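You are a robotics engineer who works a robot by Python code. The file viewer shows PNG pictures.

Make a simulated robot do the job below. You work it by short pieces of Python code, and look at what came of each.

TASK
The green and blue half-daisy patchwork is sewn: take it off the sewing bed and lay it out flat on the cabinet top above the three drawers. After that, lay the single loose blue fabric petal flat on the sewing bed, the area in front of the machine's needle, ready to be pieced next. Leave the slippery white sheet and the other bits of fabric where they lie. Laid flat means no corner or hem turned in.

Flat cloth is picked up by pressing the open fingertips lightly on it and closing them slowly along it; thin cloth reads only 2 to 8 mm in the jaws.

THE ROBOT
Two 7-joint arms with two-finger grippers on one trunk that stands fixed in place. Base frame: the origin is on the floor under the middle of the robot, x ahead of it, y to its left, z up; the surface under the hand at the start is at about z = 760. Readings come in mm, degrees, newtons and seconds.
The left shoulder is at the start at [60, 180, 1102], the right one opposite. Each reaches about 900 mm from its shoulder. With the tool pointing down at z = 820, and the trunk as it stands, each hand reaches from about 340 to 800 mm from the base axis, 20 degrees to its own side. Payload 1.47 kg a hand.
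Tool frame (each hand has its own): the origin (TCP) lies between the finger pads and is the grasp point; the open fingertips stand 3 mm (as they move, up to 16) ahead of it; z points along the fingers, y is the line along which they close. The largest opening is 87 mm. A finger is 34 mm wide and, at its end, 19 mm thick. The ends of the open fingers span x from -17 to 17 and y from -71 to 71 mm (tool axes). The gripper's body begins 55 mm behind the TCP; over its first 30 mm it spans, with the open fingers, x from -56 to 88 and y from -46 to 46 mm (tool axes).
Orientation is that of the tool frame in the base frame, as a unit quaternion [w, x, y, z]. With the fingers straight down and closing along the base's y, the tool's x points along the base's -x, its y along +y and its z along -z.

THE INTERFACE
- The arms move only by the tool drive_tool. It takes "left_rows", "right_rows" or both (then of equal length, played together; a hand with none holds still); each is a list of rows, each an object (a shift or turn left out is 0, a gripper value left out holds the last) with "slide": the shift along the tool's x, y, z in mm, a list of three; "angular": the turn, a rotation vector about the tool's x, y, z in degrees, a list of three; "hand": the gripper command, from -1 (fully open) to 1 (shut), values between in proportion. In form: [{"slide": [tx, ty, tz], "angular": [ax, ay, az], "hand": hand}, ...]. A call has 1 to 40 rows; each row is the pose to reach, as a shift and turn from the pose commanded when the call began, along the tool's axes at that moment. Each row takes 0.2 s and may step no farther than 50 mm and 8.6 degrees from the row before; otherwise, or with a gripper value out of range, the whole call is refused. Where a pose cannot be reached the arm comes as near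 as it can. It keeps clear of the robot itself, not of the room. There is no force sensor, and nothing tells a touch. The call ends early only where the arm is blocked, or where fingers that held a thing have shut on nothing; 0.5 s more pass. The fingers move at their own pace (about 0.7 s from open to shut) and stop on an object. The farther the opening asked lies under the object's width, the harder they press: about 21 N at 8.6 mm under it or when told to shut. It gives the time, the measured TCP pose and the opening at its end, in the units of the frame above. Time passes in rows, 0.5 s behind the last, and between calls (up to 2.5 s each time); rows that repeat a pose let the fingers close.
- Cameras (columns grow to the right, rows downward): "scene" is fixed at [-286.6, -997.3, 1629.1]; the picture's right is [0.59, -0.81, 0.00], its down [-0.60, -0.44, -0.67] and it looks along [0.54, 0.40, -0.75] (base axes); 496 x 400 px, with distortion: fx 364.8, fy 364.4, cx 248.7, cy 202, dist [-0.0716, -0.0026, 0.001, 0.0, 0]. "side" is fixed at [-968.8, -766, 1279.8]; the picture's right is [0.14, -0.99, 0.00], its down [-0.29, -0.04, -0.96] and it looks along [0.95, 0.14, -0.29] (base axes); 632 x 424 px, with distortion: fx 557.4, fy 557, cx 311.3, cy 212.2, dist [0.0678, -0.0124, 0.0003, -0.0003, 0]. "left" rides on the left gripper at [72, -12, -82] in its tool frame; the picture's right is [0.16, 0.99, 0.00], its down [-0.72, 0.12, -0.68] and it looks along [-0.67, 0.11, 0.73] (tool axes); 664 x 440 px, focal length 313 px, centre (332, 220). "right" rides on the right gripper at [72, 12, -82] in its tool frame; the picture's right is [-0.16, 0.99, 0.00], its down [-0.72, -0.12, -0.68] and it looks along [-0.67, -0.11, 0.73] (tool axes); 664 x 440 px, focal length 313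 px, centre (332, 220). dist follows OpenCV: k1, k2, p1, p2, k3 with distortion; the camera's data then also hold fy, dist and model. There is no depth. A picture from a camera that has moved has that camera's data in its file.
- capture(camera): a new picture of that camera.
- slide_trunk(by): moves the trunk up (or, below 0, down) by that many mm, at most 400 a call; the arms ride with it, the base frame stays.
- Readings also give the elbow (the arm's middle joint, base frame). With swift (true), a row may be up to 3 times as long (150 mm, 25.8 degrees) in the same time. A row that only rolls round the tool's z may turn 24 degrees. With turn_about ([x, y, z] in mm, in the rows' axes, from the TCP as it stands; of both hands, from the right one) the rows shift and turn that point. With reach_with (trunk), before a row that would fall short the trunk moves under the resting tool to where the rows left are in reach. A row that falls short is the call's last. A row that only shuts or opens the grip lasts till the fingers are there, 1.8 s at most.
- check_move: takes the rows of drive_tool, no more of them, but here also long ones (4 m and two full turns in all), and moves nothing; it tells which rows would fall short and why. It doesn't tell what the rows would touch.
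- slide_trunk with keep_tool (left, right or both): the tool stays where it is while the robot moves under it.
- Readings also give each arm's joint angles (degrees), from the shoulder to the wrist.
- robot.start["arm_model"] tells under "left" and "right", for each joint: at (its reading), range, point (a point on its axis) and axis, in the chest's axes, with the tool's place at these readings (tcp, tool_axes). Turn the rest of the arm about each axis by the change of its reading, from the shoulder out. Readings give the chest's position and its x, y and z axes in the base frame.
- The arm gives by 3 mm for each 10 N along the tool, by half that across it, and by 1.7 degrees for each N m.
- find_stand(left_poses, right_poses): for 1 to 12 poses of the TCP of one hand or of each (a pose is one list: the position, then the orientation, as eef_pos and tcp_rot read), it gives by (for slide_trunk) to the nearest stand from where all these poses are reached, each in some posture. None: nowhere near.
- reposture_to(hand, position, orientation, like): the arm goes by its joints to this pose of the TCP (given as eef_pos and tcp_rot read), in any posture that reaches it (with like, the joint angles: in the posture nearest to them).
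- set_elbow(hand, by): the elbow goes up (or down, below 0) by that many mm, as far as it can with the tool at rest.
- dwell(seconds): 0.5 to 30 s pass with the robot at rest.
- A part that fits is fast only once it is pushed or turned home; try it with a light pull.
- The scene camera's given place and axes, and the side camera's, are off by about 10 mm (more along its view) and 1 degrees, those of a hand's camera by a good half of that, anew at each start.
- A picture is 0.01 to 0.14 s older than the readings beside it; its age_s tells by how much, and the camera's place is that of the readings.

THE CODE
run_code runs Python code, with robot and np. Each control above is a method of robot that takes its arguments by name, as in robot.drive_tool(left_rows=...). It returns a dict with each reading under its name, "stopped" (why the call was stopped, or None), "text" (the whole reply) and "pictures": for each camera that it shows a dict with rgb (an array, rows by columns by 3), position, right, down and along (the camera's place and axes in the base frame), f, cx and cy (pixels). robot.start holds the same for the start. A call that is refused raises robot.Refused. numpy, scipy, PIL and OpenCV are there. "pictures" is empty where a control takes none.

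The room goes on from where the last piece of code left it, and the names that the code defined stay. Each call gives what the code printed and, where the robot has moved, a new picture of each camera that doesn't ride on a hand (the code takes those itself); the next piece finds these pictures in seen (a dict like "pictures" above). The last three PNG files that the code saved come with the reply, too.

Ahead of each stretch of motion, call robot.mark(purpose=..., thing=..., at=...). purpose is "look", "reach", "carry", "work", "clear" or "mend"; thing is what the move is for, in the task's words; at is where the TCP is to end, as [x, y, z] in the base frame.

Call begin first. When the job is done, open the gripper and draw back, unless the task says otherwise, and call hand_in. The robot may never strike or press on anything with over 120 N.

Request:
begin()

```text
The code runs in /workdir/runs/start0.
clock: 0.0
left_eef_pos: [465.1, -7.1, 1063.3]
left_tcp_rot: [-0.001, 0.0, 1.0, 0.0]
left_grip_width: 86.6
left_joint angles: [-35.1, 28.9, -7.1, 108.2, -17.5, 54.2, 40.2]
left_elbow: [234.3, 173.8, 1423.0]
right_eef_pos: [426.4, -483.1, 1074.3]
right_tcp_rot: [0.001, -0.001, 1.0, 0.0]
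right_grip_width: 86.7
right_joint angles: [30.0, 10.9, -2.1, 101.2, -19.4, 58.5, -23.2]
right_elbow: [151.7, -347.7, 1411.8]
trunk travel left (down, up): [-101.0, 129.0]
chest position: [28.9, 0.2, 1101.6]
chest axes: [[1.0, 0.0002, 0.0], [-0.0002, 1.0, 0.0], [0.0, 0.0, 1.0]]
at 0 s; pictures: scene, side
```

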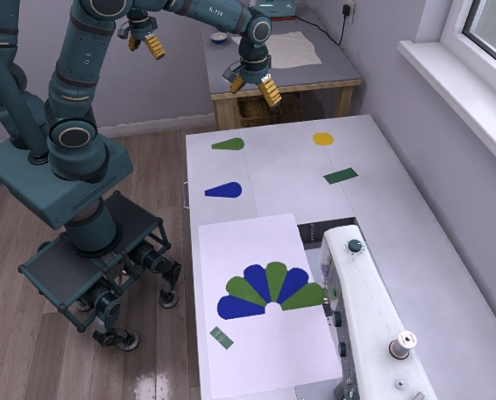

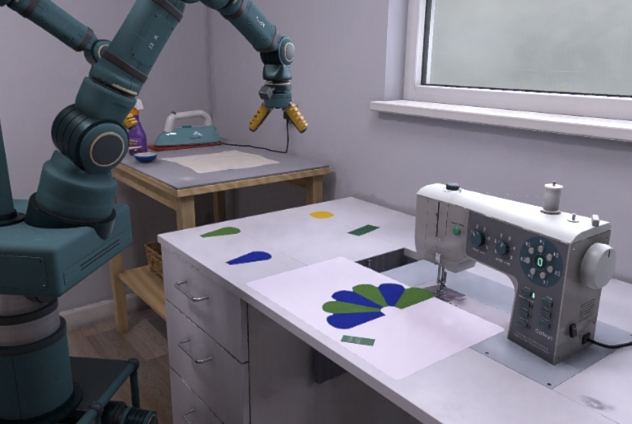

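```python
import numpy as np, cv2
from PIL import Image
print(robot.start.keys())
print(robot.start['text'])
print(robot.start['arm_model'])
P={}
for c in ['scene','side','left','right']:
    r=robot.capture(camera=c)
    P[c]=r['pictures'][c]
    print(c,{k:v for k,v in P[c].items() if k!='rgb'})
def save(p,name,s=2,box=None):
    im=Image.fromarray(p['rgb'])
    if box: im=im.crop(box)
    im=im.resize((int(im.width*s),int(im.height*s)),Image.BICUBIC); im.save(name)
save(P['scene'],'scene.png',3);save(P['left'],'left.png');save(P['right'],'right.png')
```

```text
dict_keys(['stopped', 'text', 'clock', 'left_eef_pos', 'left_tcp_rot', 'left_grip_width', 'left_joint angles', 'left_elbow', 'right_eef_pos', 'right_tcp_rot', 'right_grip_width', 'right_joint angles', 'right_elbow', 'trunk travel left (down, up)', 'chest position', 'chest axes', 'pictures', 'arm_model'])
clock: 0.0
left_eef_pos: [465.1, -7.1, 1063.3]
left_tcp_rot: [-0.001, 0.0, 1.0, 0.0]
left_grip_width: 86.6
left_joint angles: [-35.1, 28.9, -7.1, 108.2, -17.5, 54.2, 40.2]
left_elbow: [234.3, 173.8, 1423.0]
right_eef_pos: [426.4, -483.1, 1074.3]
right_tcp_rot: [0.001, -0.001, 1.0, 0.0]
right_grip_width: 86.7
right_joint angles: [30.0, 10.9, -2.1, 101.2, -19.4, 58.5, -23.2]
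right_elbow: [151.7, -347.7, 1411.8]
trunk travel left (down, up): [-101.0, 129.0]
chest position: [28.9, 0.2, 1101.6]
chest axes: [[1.0, 0.0002, 0.0], [-0.0002, 1.0, 0.0], [0.0, 0.0, 1.0]]
{'left': {'at': [-35.08, 28.94, -7.11, 108.18, -17.48, 54.18, 40.22], 'range': [[-129.0, 129.0], [-84.0, 118.0], [-147.0, 147.0], [2.0, 147.0], [-164.0, 164.0], [-115.0, 115.0], [-172.0, 172.0]], 'point': [[30.0, 122.9, -155.6], [30.0, 179.7, 0.0], [73.2, 183.9, 100.2], [203.5, 173.7, 322.2], [293.3, 112.5, 288.3], [434.8, -7.2, 154.5], [434.8, -7.2, 84.5]], 'axis': [[0.0, 0.3429, 0.9394], [0.5747, 0.7688, -0.2806], [-0.396, -0.0389, -0.9174], [0.4815, 0.8419, -0.2435], [-0.6193, 0.5235, 0.5852], [0.6456, 0.7637, 0.0], [0.0, 0.0, 1.0]], 'slides': [False, False, False, False, False, False, False], 'tcp': [434.8, -7.2, -37.9], 'tool_axes': [[-1.0, -0.0002, 0.0], [-0.0002, 1.0, 0.0], [0.0, 0.0, -1.0]]}, 'right': {'at': [30.0, 10.9, -2.13, 101.2, -19.43, 58.48, -23.2], 'range': [[-129.0, 129.0], [-84.0, 118.0], [-147.0, 147.0], [2.0, 147.0], [-164.0, 164.0], [-115.0, 115.0], [-172.0, 172.0]], 'point': [[30.0, -122.9, -155.6], [30.0, -179.7, 0.0], [47.9, -226.2, 97.2], [120.8, -350.6, 310.6], [217.2, -405.4, 284.5], [396.2, -482.1, 165.1], [396.2, -482.1, 95.1]], 'axis': [[0.0, 0.3429, -0.9394], [0.4999, 0.8136, 0.297], [0.1638, -0.4255, 0.89], [0.5312, 0.7983, 0.2839], [0.7837, -0.3355, -0.5228], [0.3938, 0.9192, 0.0003], [0.0001, 0.0003, -1.0]], 'slides': [False, False, False, False, False, False, False], 'tcp': [396.2, -482.0, -27.3], 'tool_axes': [[-1.0, -0.0003, -0.0001], [-0.0003, 1.0, 0.0003], [0.0001, 0.0003, -1.0]]}}
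scene {'position': array([-286.6, -997.3, 1629.1]), 'right': array([ 0.5927, -0.8054,  0.    ]), 'down': array([-0.6004, -0.4418, -0.6666]), 'along': array([ 0.5369,  0.3951, -0.7454]), 'f': 364.8, 'cx': 248.7, 'cy': 202.0, 'fy': 364.4, 'dist': array([-0.0716, -0.0026,  0.001 ,  0.    ,  0.    ]), 'model': 'radial', 'age_s': 0.026}
side {'position': array([-968.8, -766. , 1279.8]), 'right': array([ 0.1422, -0.9898,  0.    ]), 'down': array([-0.286 , -0.0411, -0.9574]), 'along': array([ 0.9476,  0.1361, -0.2889]), 'f': 557.4, 'cx': 311.3, 'cy': 212.2, 'fy': 557.0, 'dist': array([ 0.0678, -0.0124,  0.0003, -0.0003,  0.    ]), 'model': 'radial', 'age_s': 0.019}
left {'position': array([ 391.8,  -18.8, 1145.3]), 'right': array([-1.583e-01,  9.874e-01,  4.000e-04]), 'down': array([0.7224, 0.1155, 0.6817]), 'along': array([ 0.673 ,  0.1081, -0.7316]), 'f': 312.7, 'cx': 332.0, 'cy': 220.0, 'age_s': 0.034}
right {'position': array([ 354. , -469.9, 1155.6]), 'right': array([ 0.1575,  0.9875, -0.0012]), 'down': array([ 0.7238, -0.1146,  0.6804]), 'along': array([ 0.6717, -0.1082, -0.7329]), 'f': 312.7, 'cx': 332.0, 'cy': 220.0, 'age_s': 0.015}
at 0 s; pictures: scene.png, left.png, right.png
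```

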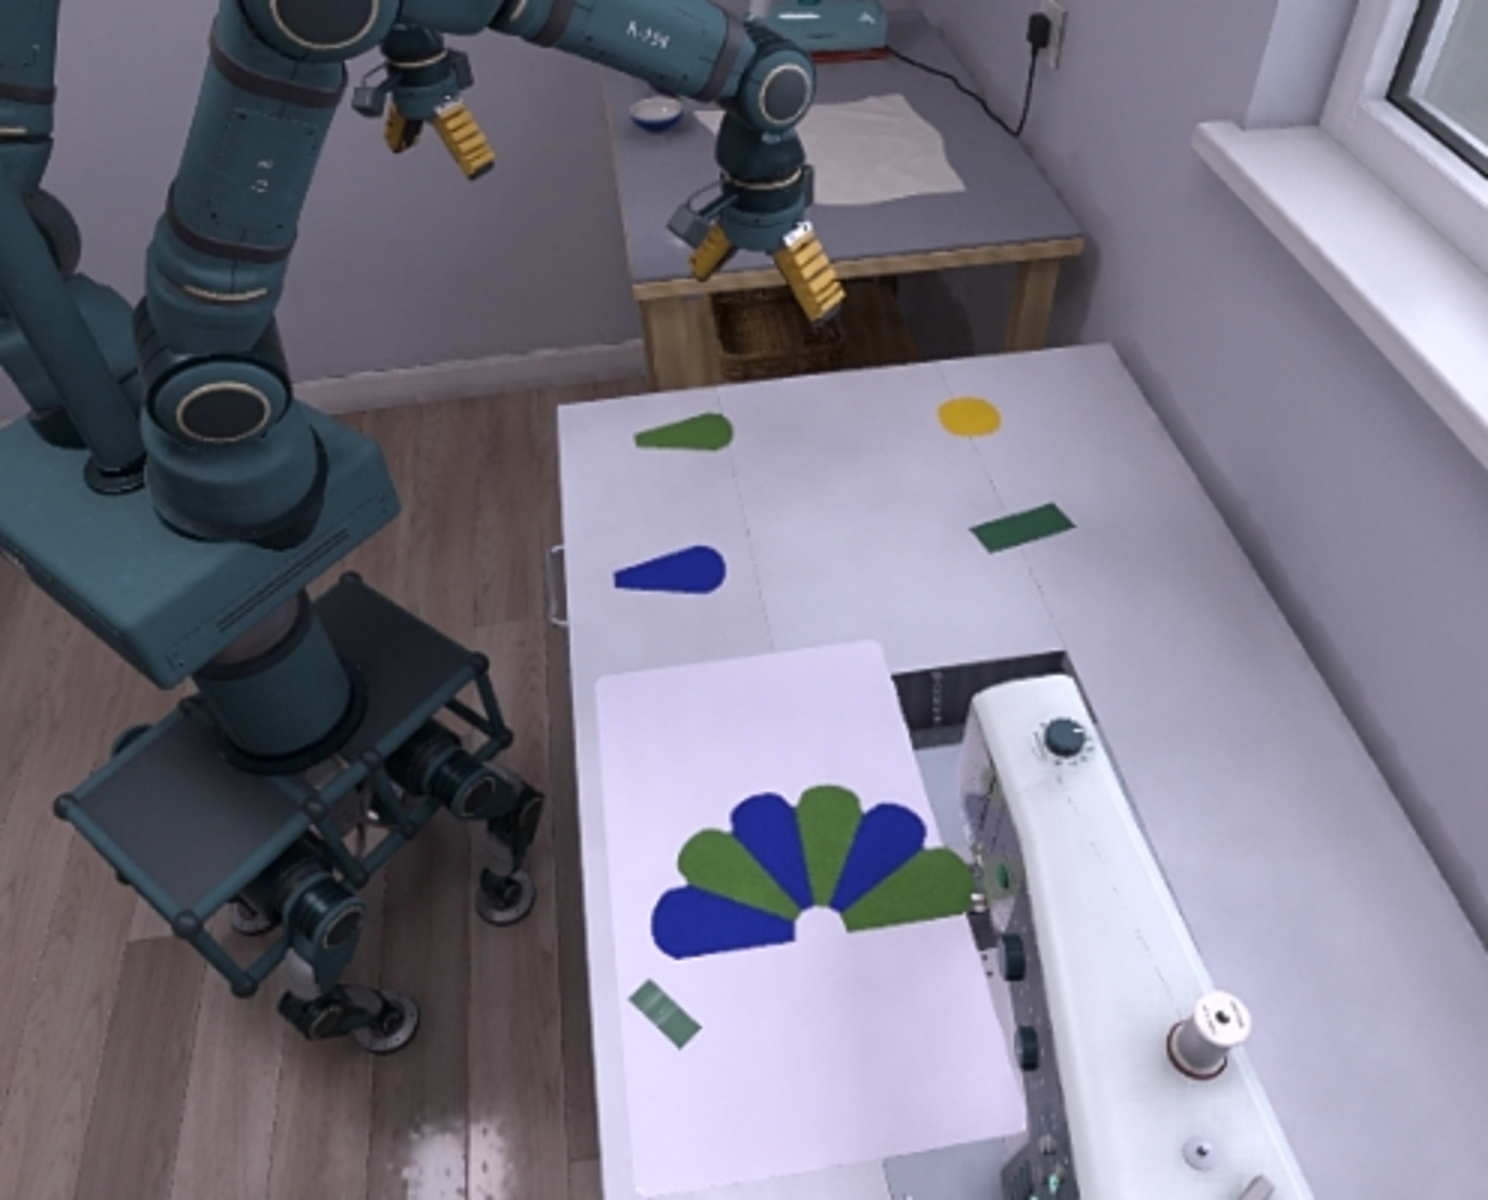

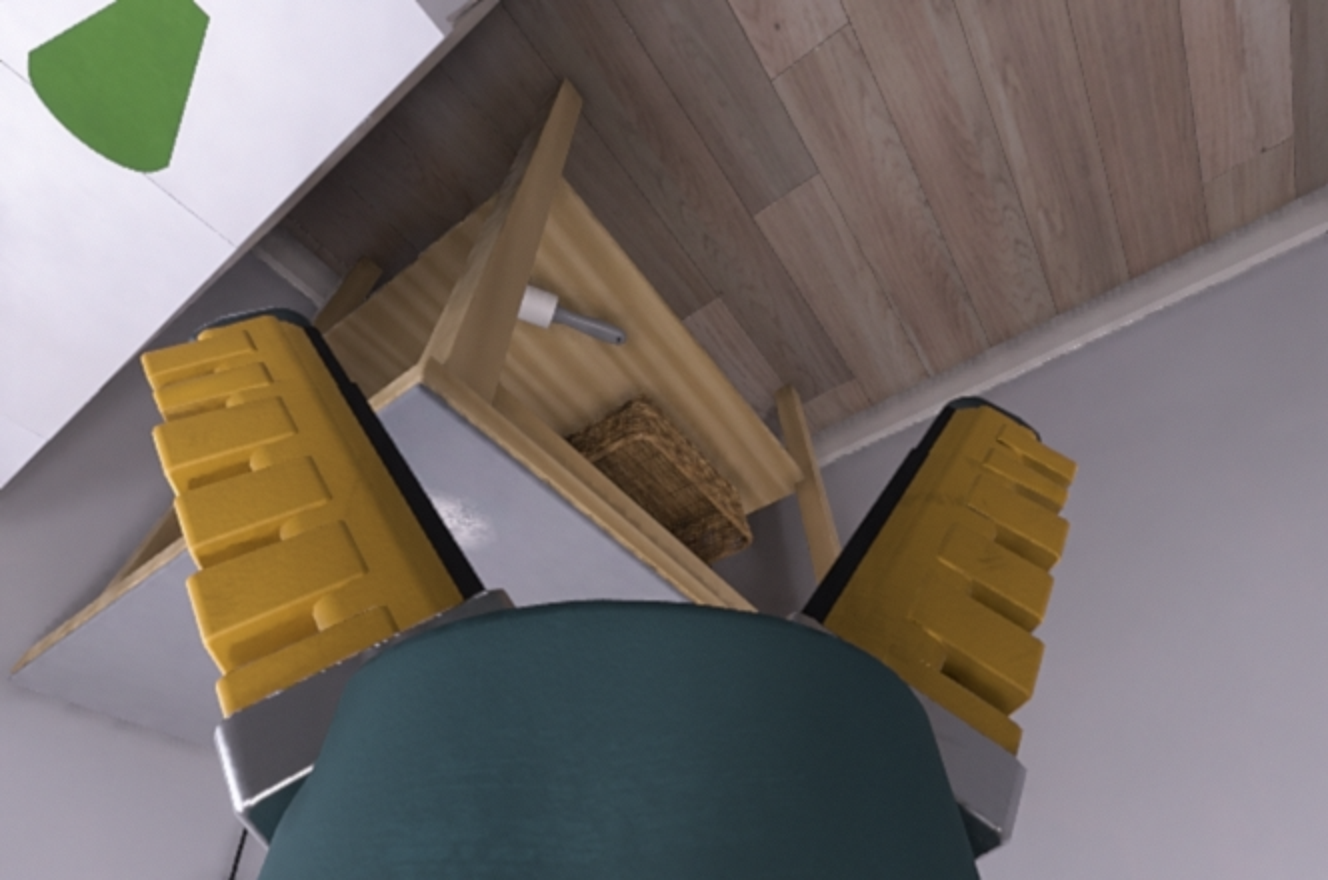

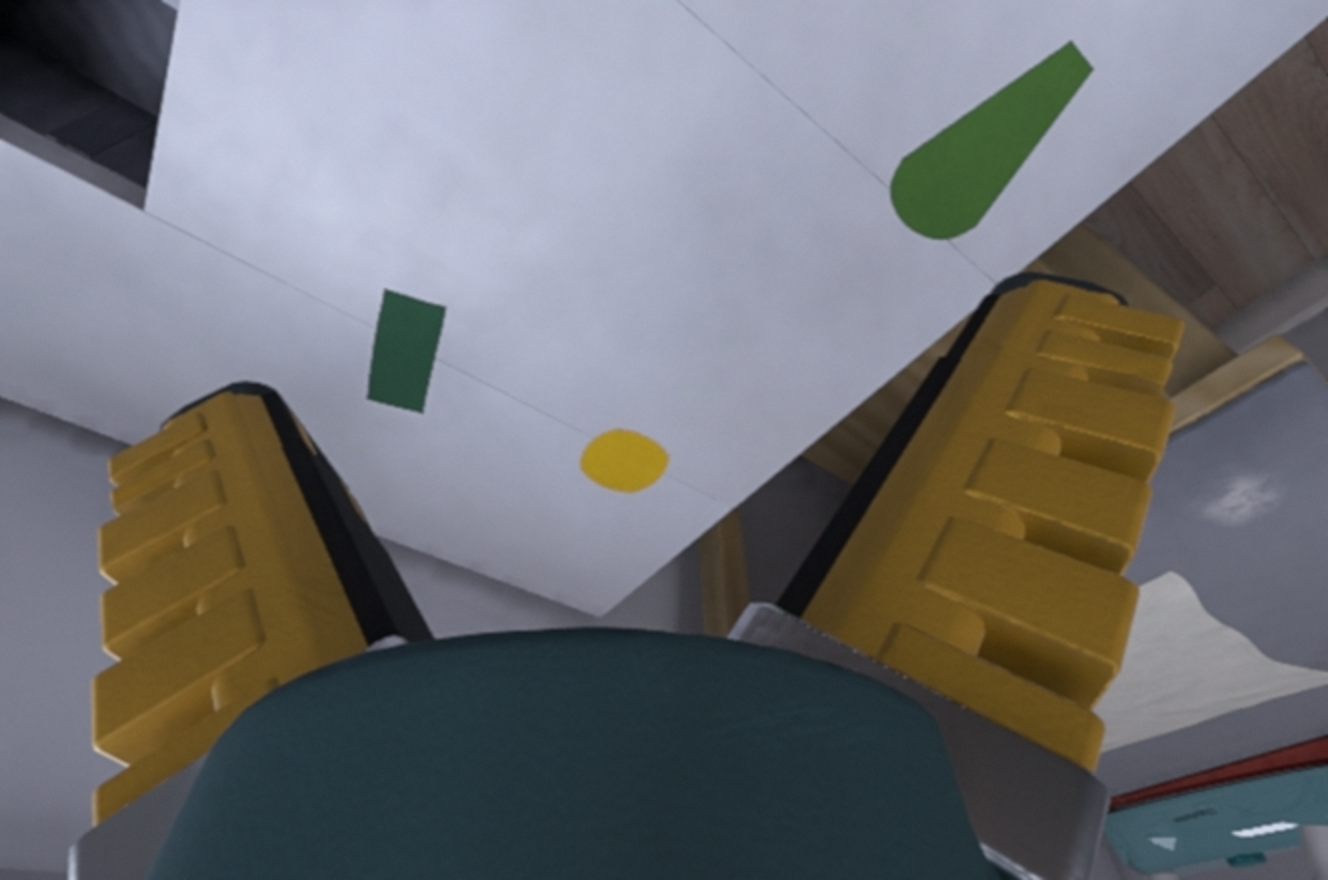

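```python
from scipy.spatial.transform import Rotation as R
def K_(p): return np.array([[p['f'],0,p['cx']],[0,p.get('fy',p['f']),p['cy']],[0,0,1.]])
def D_(p): return np.array(p.get('dist',np.zeros(5)),float)
def A_(p): return np.array([p['right'],p['down'],p['along']],float)
def ray(p,uv):
    uv=np.array(uv,float).reshape(-1,1,2)
    n=cv2.undistortPoints(uv,K_(p),D_(p)).reshape(-1,2)
    d=np.c_[n,np.ones(len(n))]@A_(p)
    return d/np.linalg.norm(d,axis=1)[:,None]
def onz(p,uv,z=760):
    d=ray(p,uv);o=np.array(p['position'],float)
    return o+d*((z-o[2])/d[:,2])[:,None]
def proj(p,X):
    X=np.array(X,float).reshape(-1,3)
    c=(X-p['position'])@A_(p).T
    x=c[:,0]/c[:,2];y=c[:,1]/c[:,2]
    k1,k2,p1,p2,k3=D_(p);r2=x*x+y*y
    s=1+k1*r2+k2*r2**2+k3*r2**3
    xd=x*s+2*p1*x*y+p2*(r2+2*x*x);yd=y*s+p1*(r2+2*y*y)+2*p2*x*y
    K=K_(p)
    uv=np.c_[K[0,0]*xd+K[0,2],K[1,1]*yd+K[1,2]]
    uv[(c[:,2]<=0)|(r2>2.5)]=-1e4
    return uv
def tri(obs):
    M=np.zeros((3,3));b=np.zeros(3)
    for p,uv in obs:
        d=ray(p,uv)[0];Q=np.eye(3)-np.outer(d,d);M+=Q;b+=Q@p['position']
    X=np.linalg.solve(M,b)
    return X,[np.round(proj(p,X)[0]-uv,1) for p,uv in obs]
def ortho(p,name=None,z=760,xr=(-100,1100),yr=(-1100,200),s=1.0,grid=100):
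    # up=+x, left=+y
    xs=np.arange(xr[1],xr[0],-1/s);ys=np.arange(yr[1],yr[0],-1/s)
    X,Y=np.meshgrid(xs,ys,indexing='ij')
    uv=proj(p,np.c_[X.ravel(),Y.ravel(),np.full(X.size,z)]).astype(np.float32)
    im=cv2.remap(p['rgb'],uv[:,0].reshape(X.shape),uv[:,1].reshape(X.shape),cv2.INTER_CUBIC)
    if grid:
        for x in range(int(np.ceil(xr[0]/grid)*grid),xr[1],grid):
            r=int((xr[1]-x)*s);cv2.line(im,(0,r),(im.shape[1],r),(255,80,80),1);cv2.putText(im,f'x{x}',(2,r-2),0,.45,(255,0,0),1)
        for y in range(int(np.ceil(yr[0]/grid)*grid),yr[1],grid):
            c=int((yr[1]-y)*s);cv2.line(im,(c,0),(c,im.shape[0]),(255,80,80),1);cv2.putText(im,f'y{y}',(c+2,12),0,.45,(255,0,0),1)
    if name: Image.fromarray(im).save(name)
    return im
ortho(P['scene'],'o1.png');ortho(P['side'],'o2.png');save(P['side'],'side.png',3,(140,160,632,424))
print(tri([(P['scene'],(322.7,138.5)),(P['side'],(321,214.5)),(P['right'],(312,230))]))
print(tri([(P['scene'],(340.5,175.5)),(P['side'],(363,230.5)),(P['right'],(203,175.5))]))
```

```text
(array([ 756.74391105, -564.27161304,  751.52583167]), [array([-3.4,  2.6]), array([ 4.3, -1.1]), array([4.1, 4.8])])
(array([ 608.52022548, -709.13082511,  755.32243725]), [array([-4.8,  2.6]), array([ 5. , -1.9]), array([4.2, 5.8])])
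at 0 s; pictures: o1.png, o2.png, side.png
```

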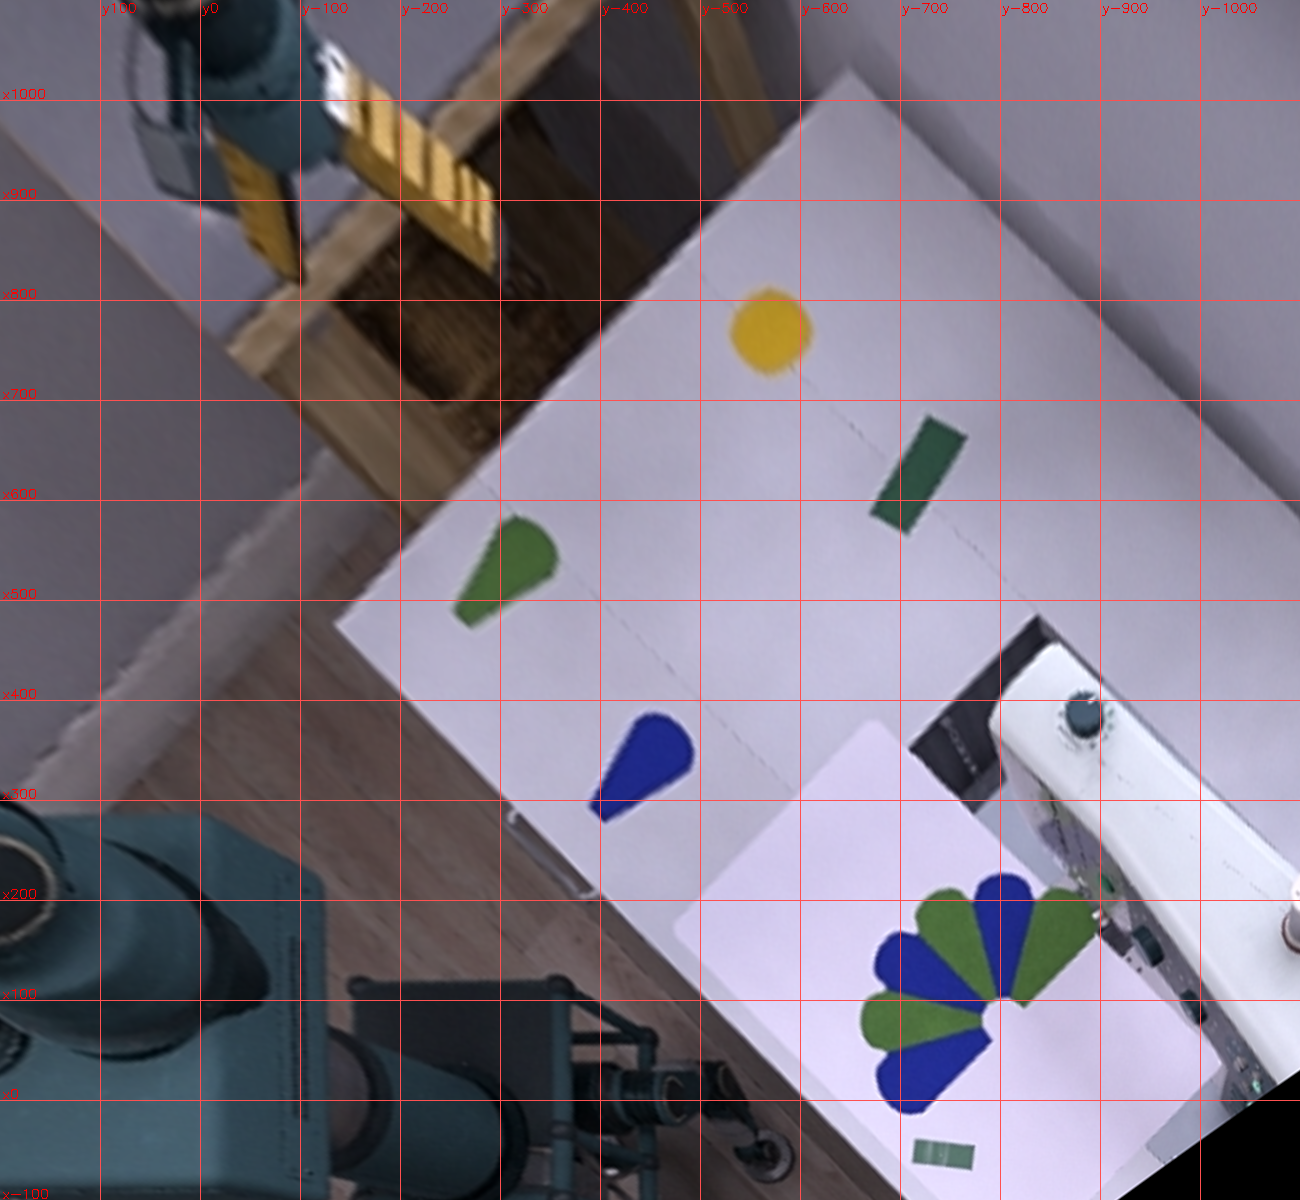

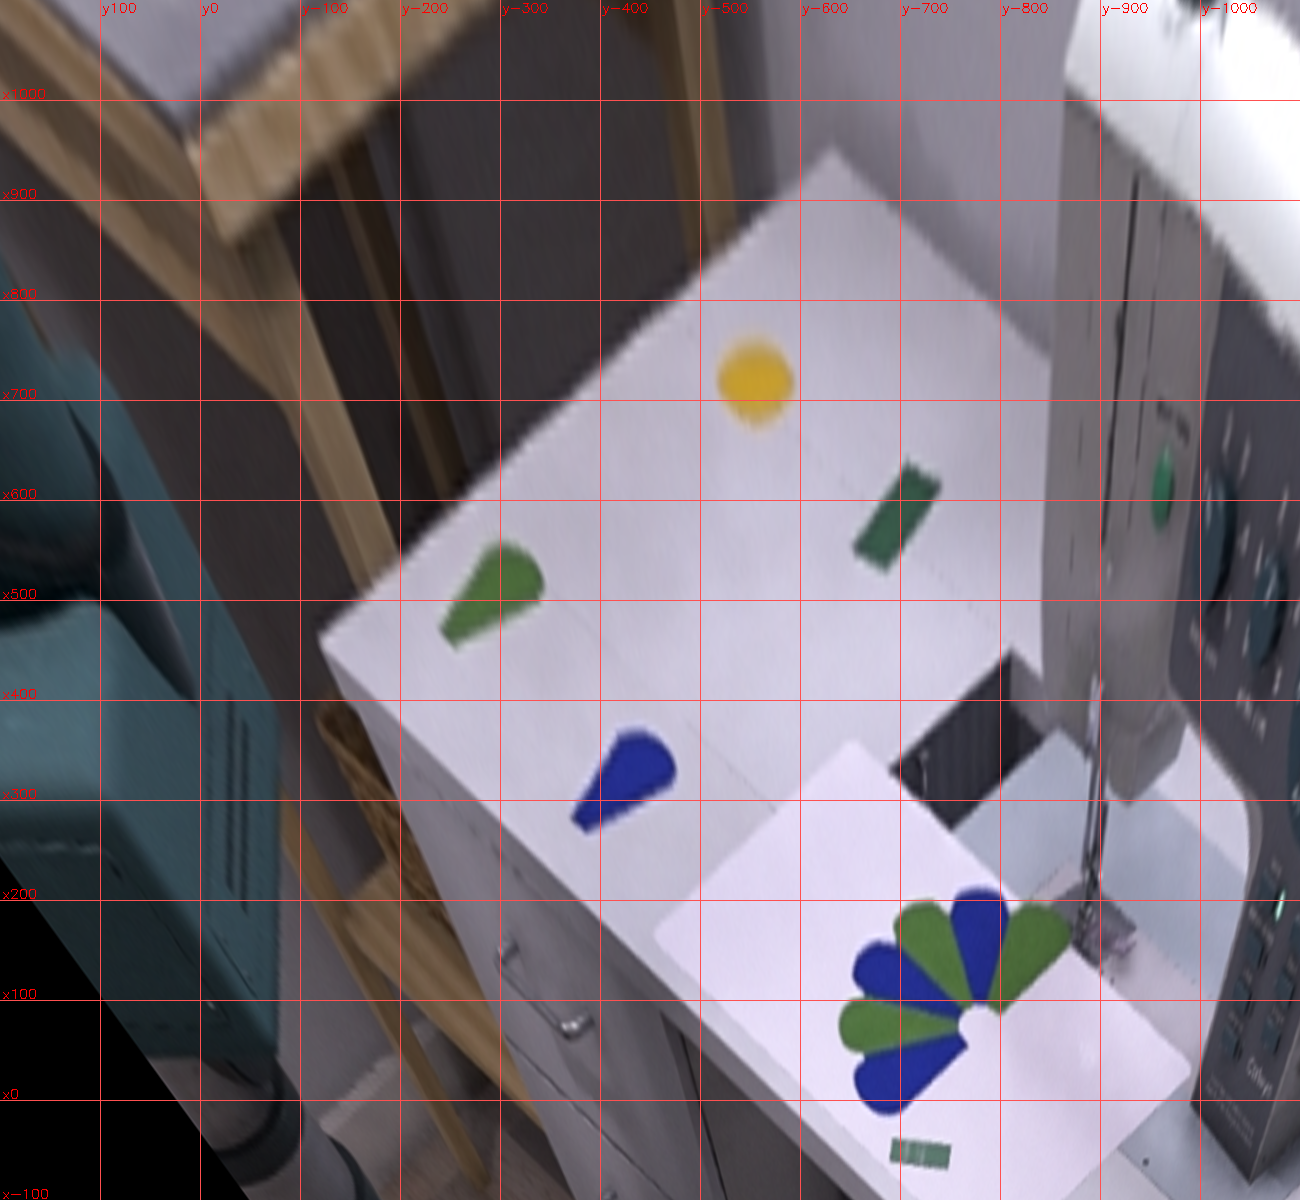

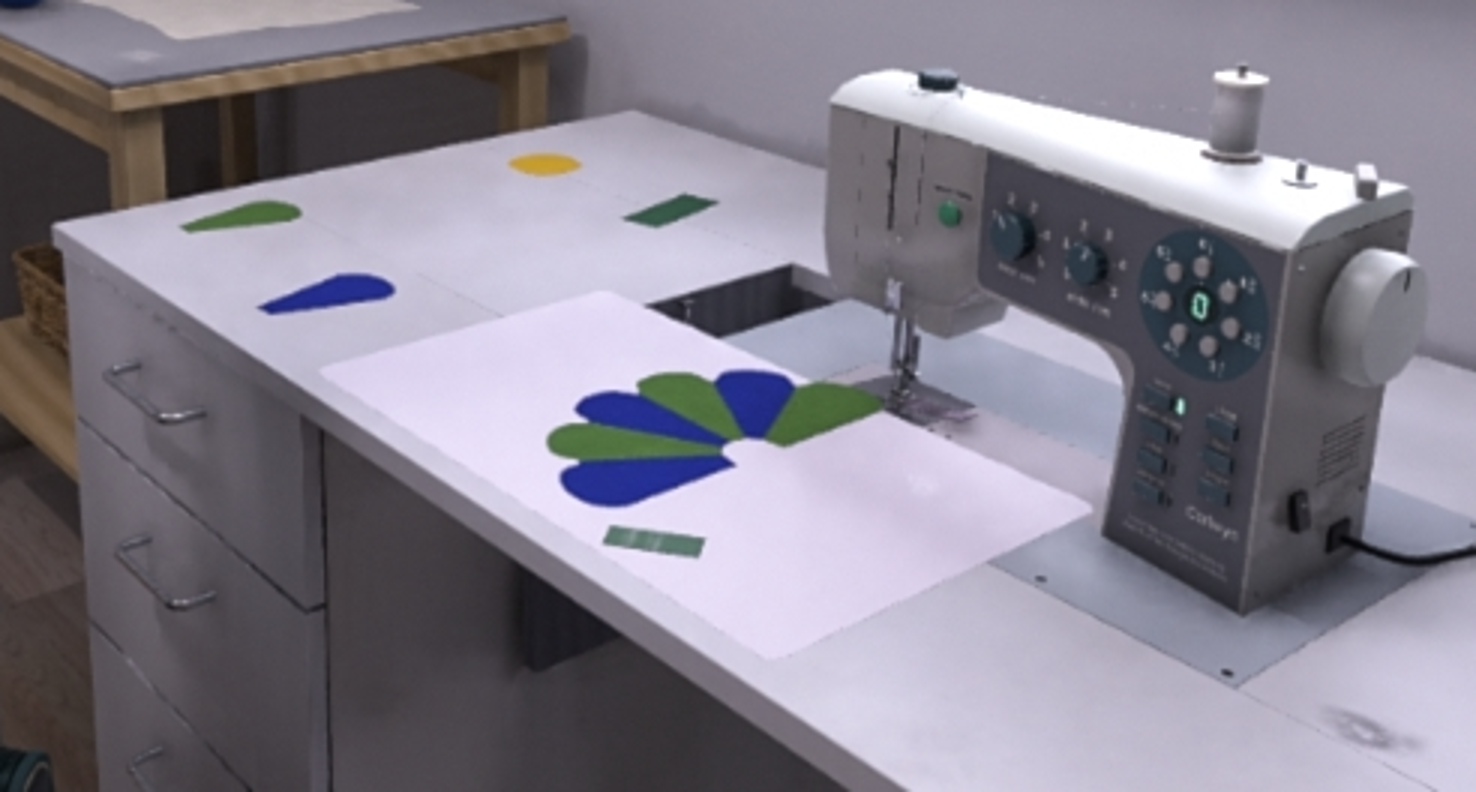

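```python
def avgcap(c,n=6):
    ps=[robot.capture(camera=c)['pictures'][c] for _ in range(n)]
    p=dict(ps[-1]);p['rgb']=np.mean([q['rgb'].astype(float) for q in ps],0).round().astype(np.uint8)
    return p
for c in ['scene','side','left','right']: P[c]=avgcap(c)
def zoom(p,box,s,name=None,step=10,pts=None):
    x0,y0,x1,y1=box
    im=cv2.resize(p['rgb'][y0:y1,x0:x1],None,fx=s,fy=s,interpolation=cv2.INTER_CUBIC)
    for x in range(-(-x0//step)*step,x1,step):
        c=int((x-x0+.5)*s);cv2.line(im,(c,0),(c,8),(255,0,0),1);cv2.putText(im,str(x),(c-12,20),0,.4,(255,0,0),1)
        for y in range(-(-y0//step)*step,y1,step):
            cv2.circle(im,(c,int((y-y0+.5)*s)),1,(255,0,0),-1)
    for y in range(-(-y0//step)*step,y1,step):
        r=int((y-y0+.5)*s);cv2.putText(im,str(y),(0,r+4),0,.4,(255,0,0),1)
    if pts is not None:
        for u,v in pts: cv2.drawMarker(im,(int((u-x0+.5)*s),int((v-y0+.5)*s)),(0,255,255),cv2.MARKER_CROSS,9,1)
    if name: Image.fromarray(im).save(name)
    return im
def Rq(q): return R.from_quat([q[1],q[2],q[3],q[0]])
st=robot.start
def toolpts(r,pts,h='right'): return Rq(r[h+'_tcp_rot']).apply(pts)+np.array(r[h+'_eef_pos'])
tp=[[sx*17,sy*yy,3] for sx in(-1,1) for sy in(-1,1) for yy in (52,71)]+[[0,0,0]]
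zoom(P['scene'],(110,0,300,120),7,'a.png',pts=np.r_[proj(P['scene'],toolpts(st,tp)),proj(P['scene'],toolpts(st,tp,'left'))])
zoom(P['side'],(230,60,330,150),10,'b.png',pts=proj(P['side'],toolpts(st,tp)))
zoom(P['right'],(0,0,664,440),2,'c.png',50,pts=proj(P['right'],toolpts(st,tp)))
print(robot.capture(camera='scene')['text'])
```

```text
taken
at 0 s; pictures: a.png, b.png, c.png
```

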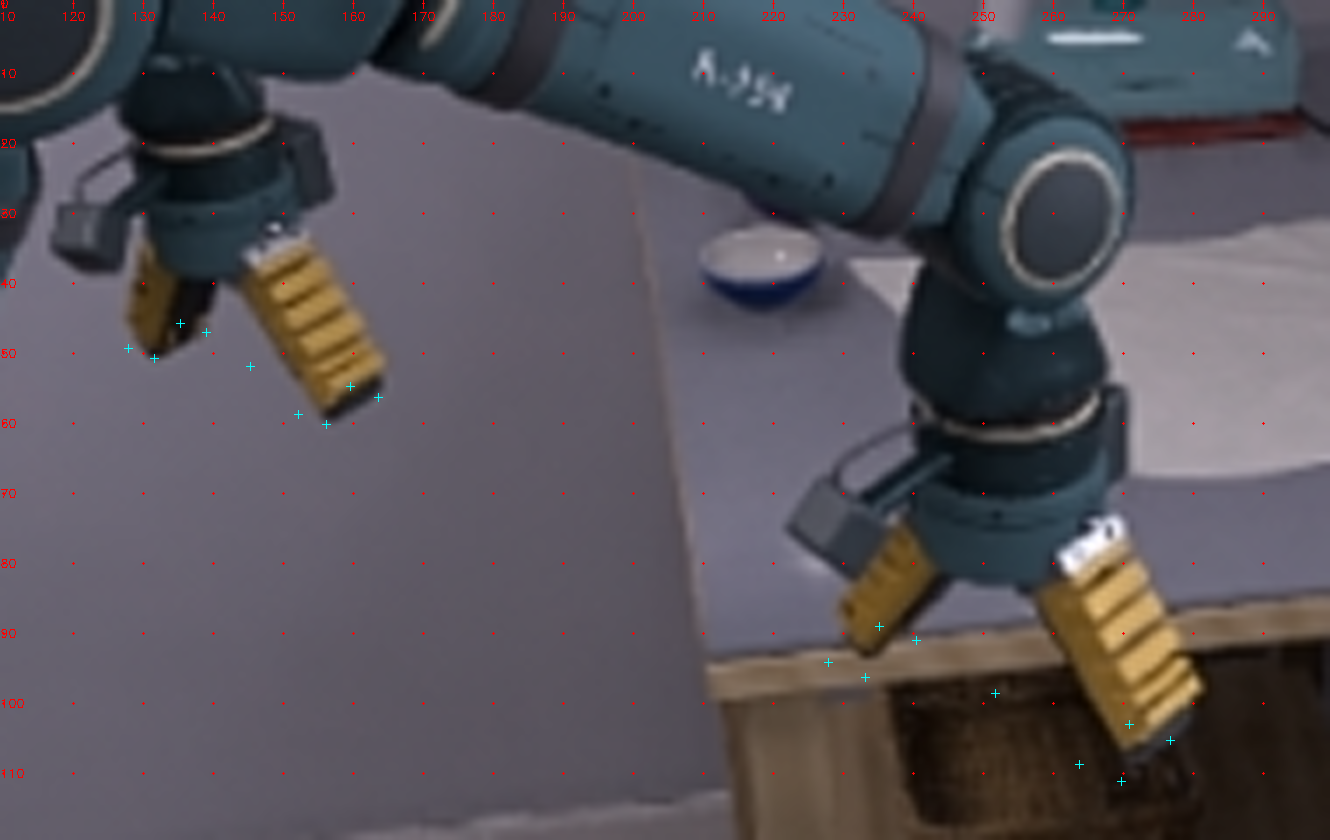

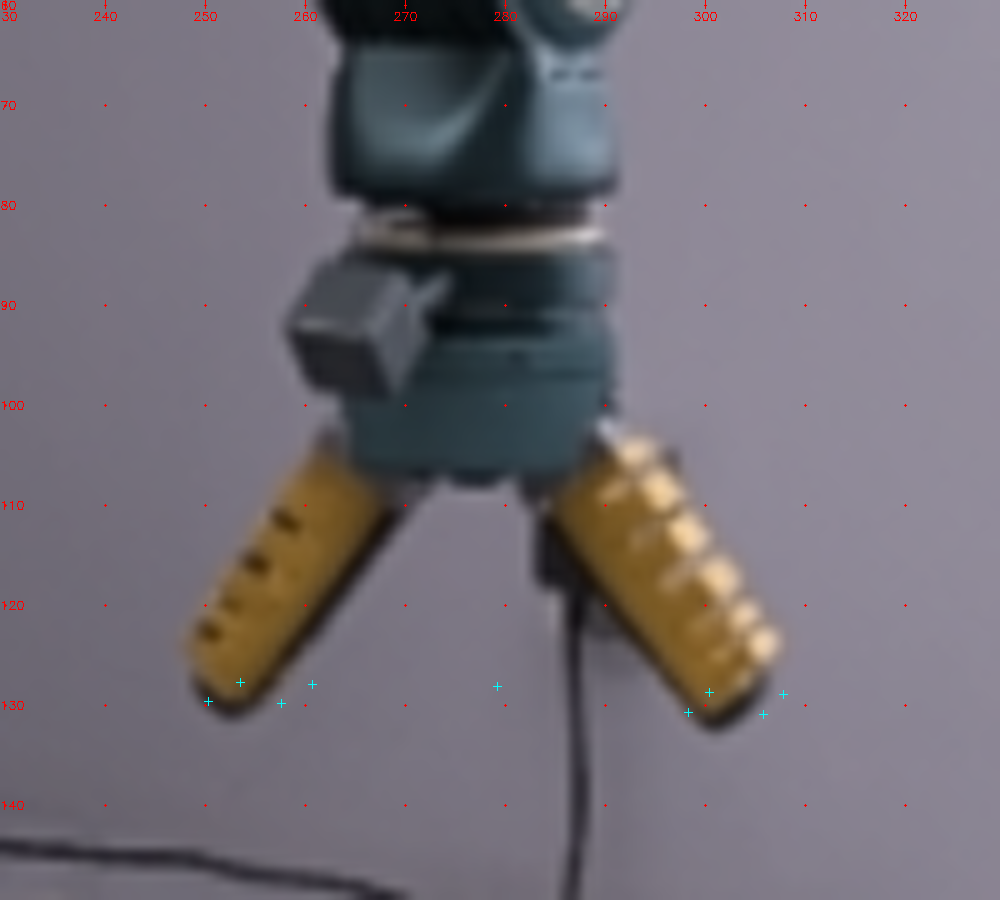

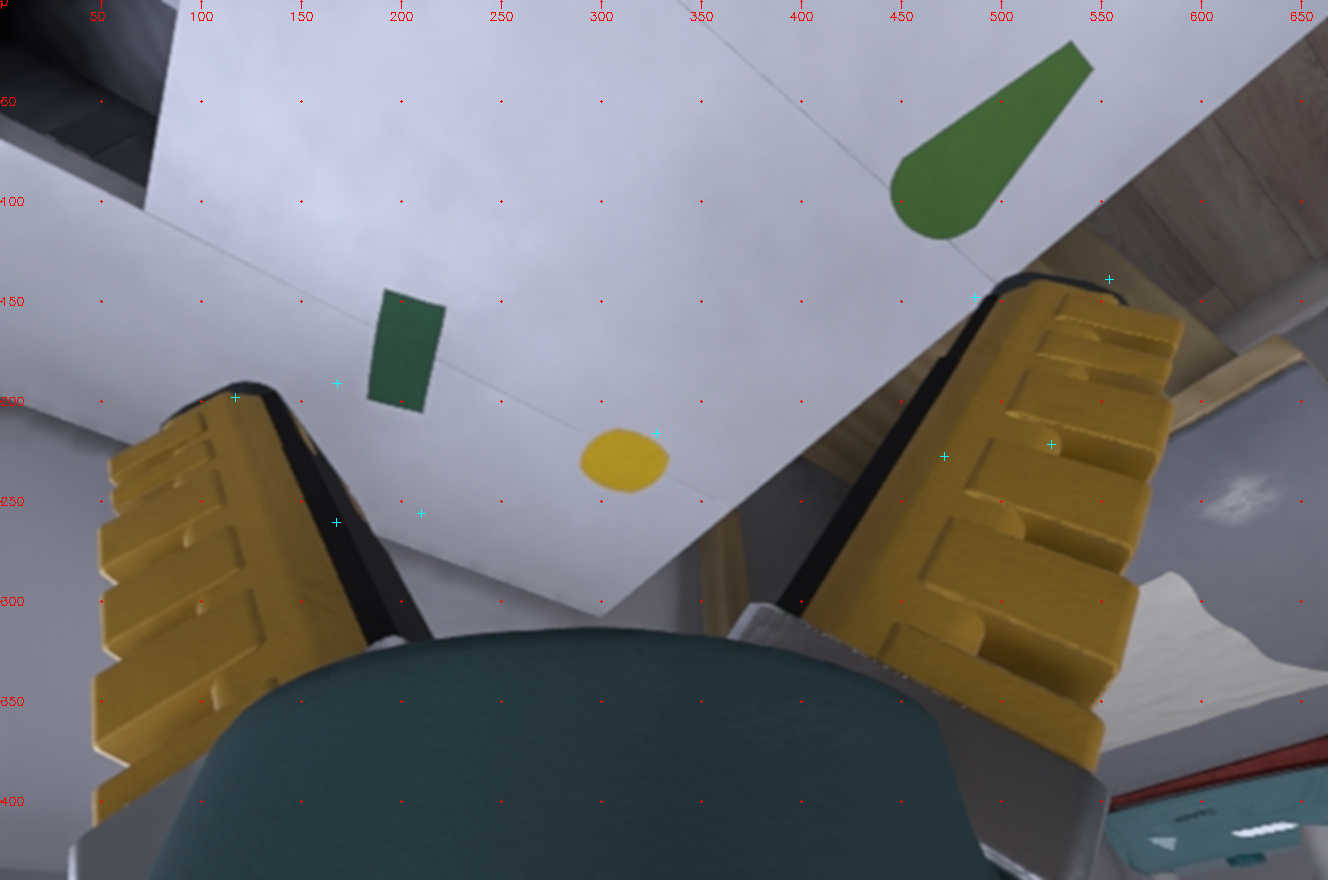

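```python
zoom(P['scene'],(175,105,385,240),7,'a.png')
zoom(P['side'],(150,185,430,300),5,'b.png')
zoom(P['scene'],(190,240,370,400),7,'c.png')
```

```text
at 0 s; pictures: a.png, b.png, c.png
```

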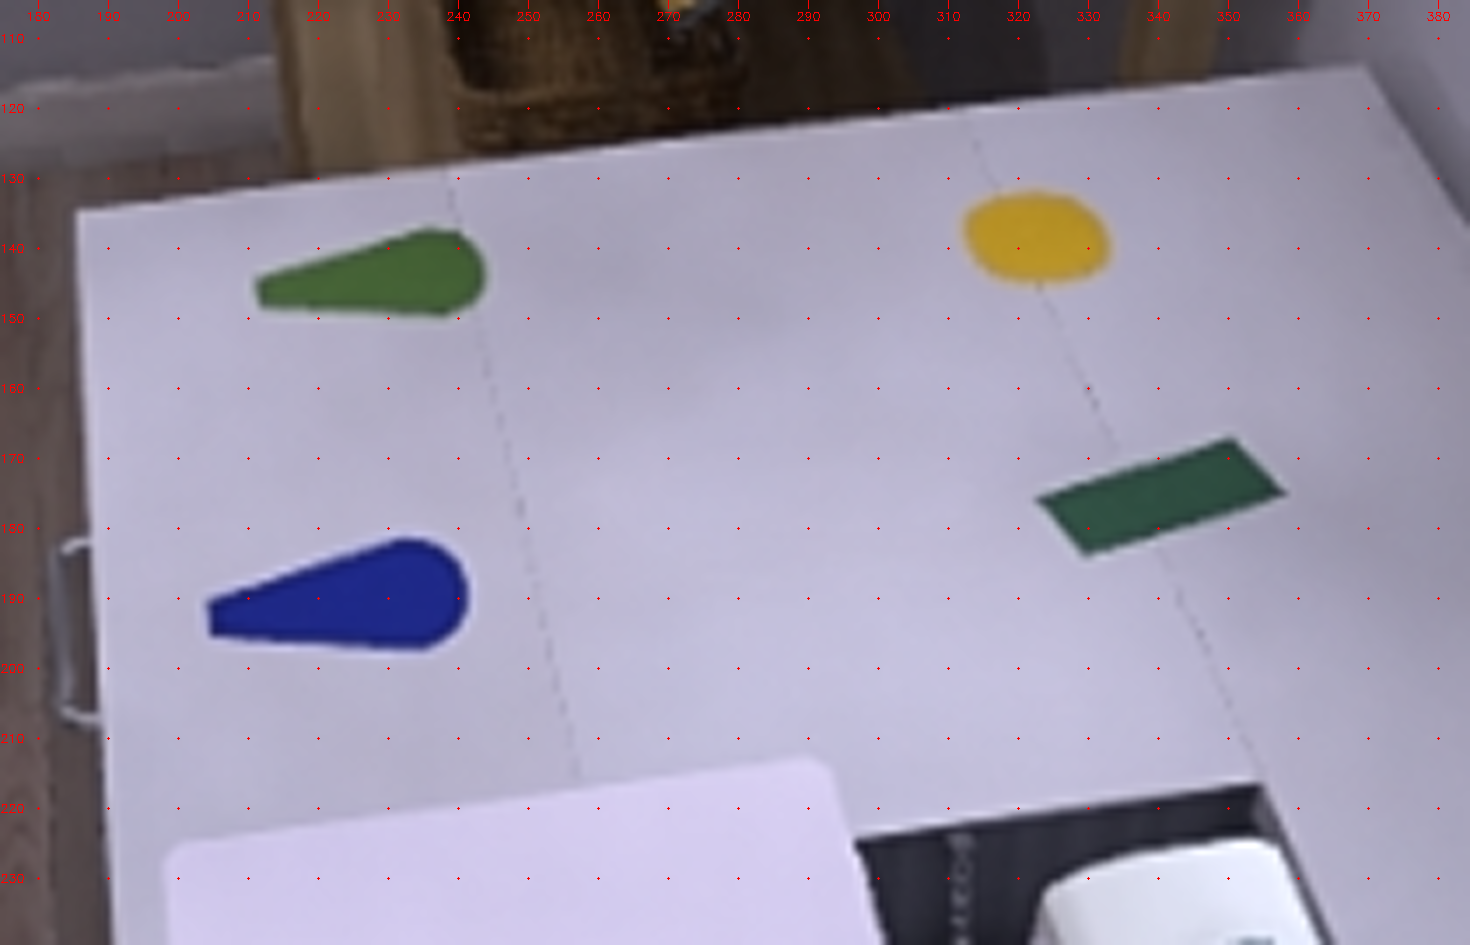

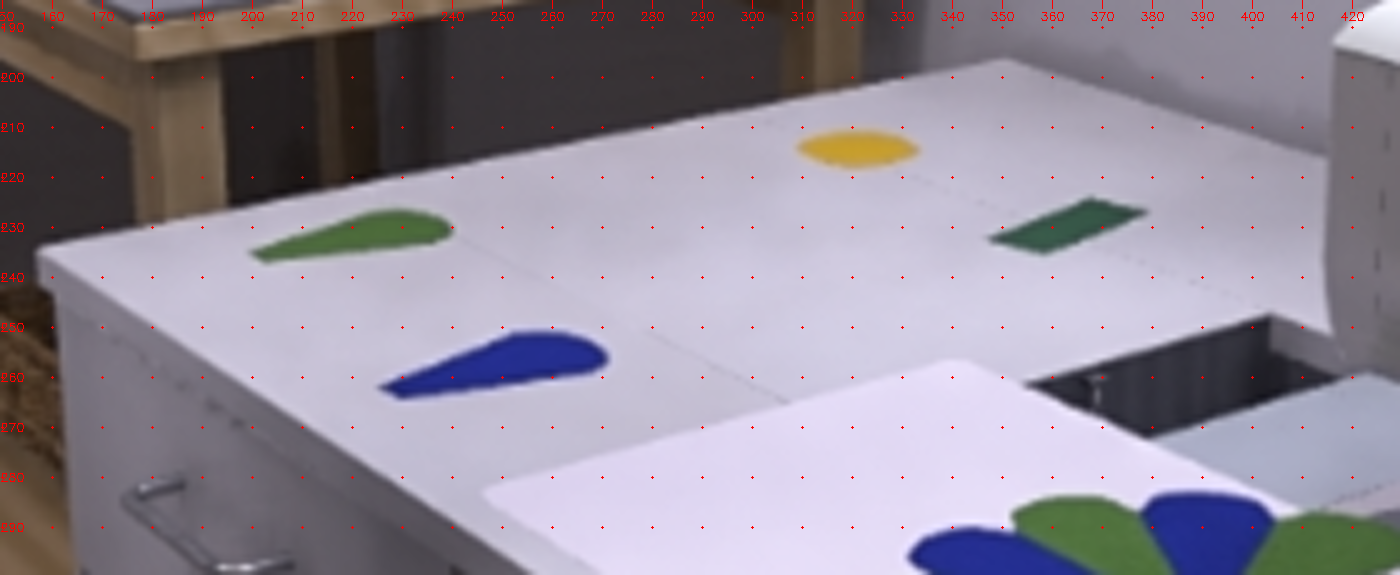

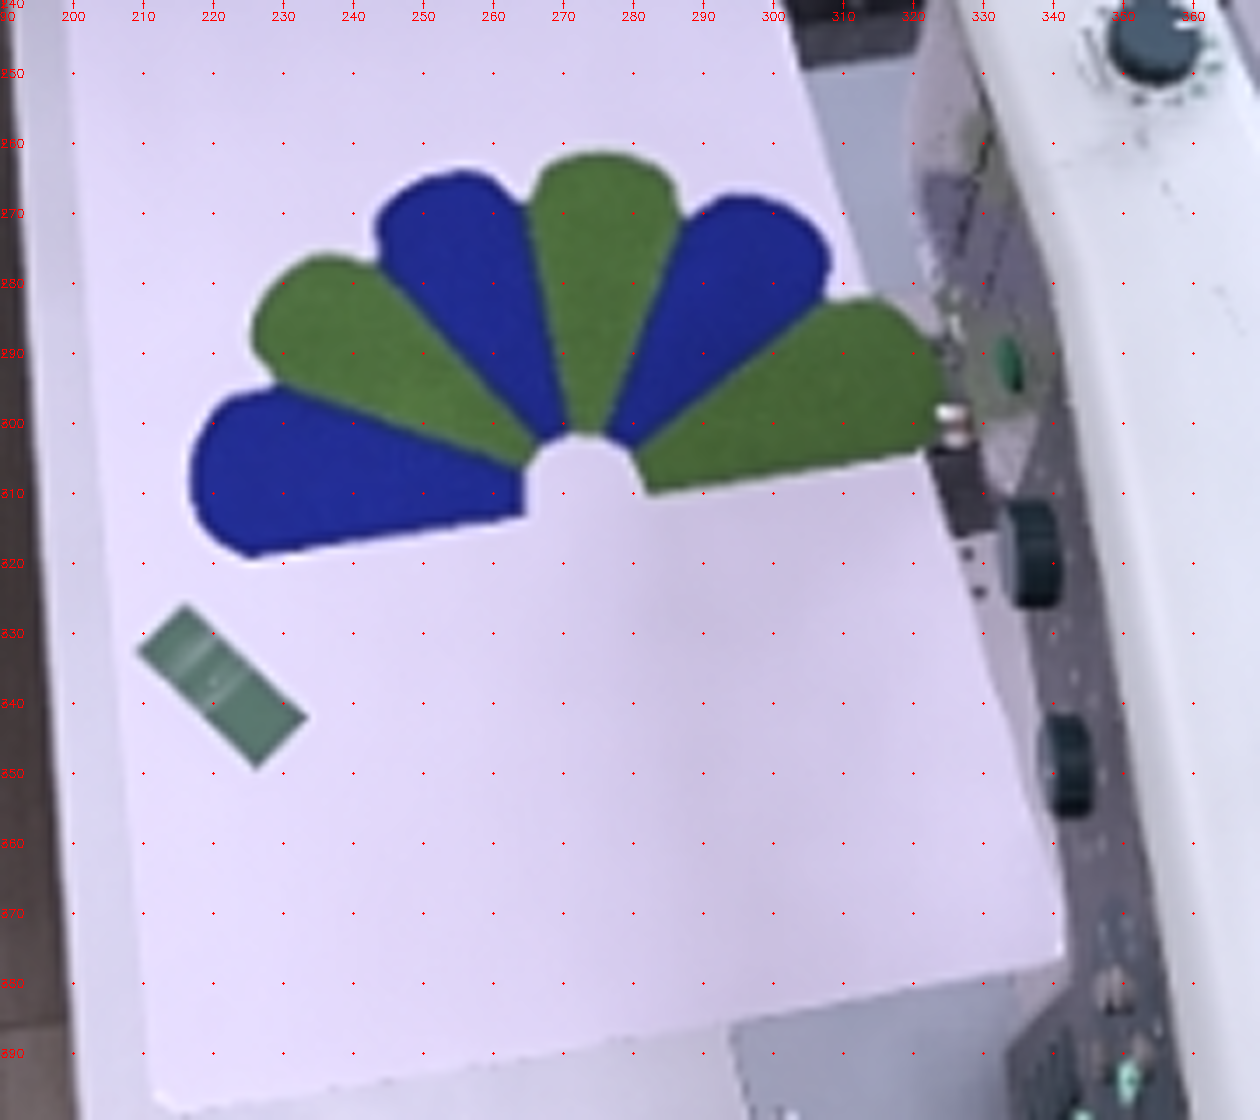

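```python
zoom(P['side'],(310,240,520,390),7,'a.png')
zoom(P['left'],(0,0,280,260),4,'b.png',20)
```

```text
at 0 s; pictures: a.png, b.png
```

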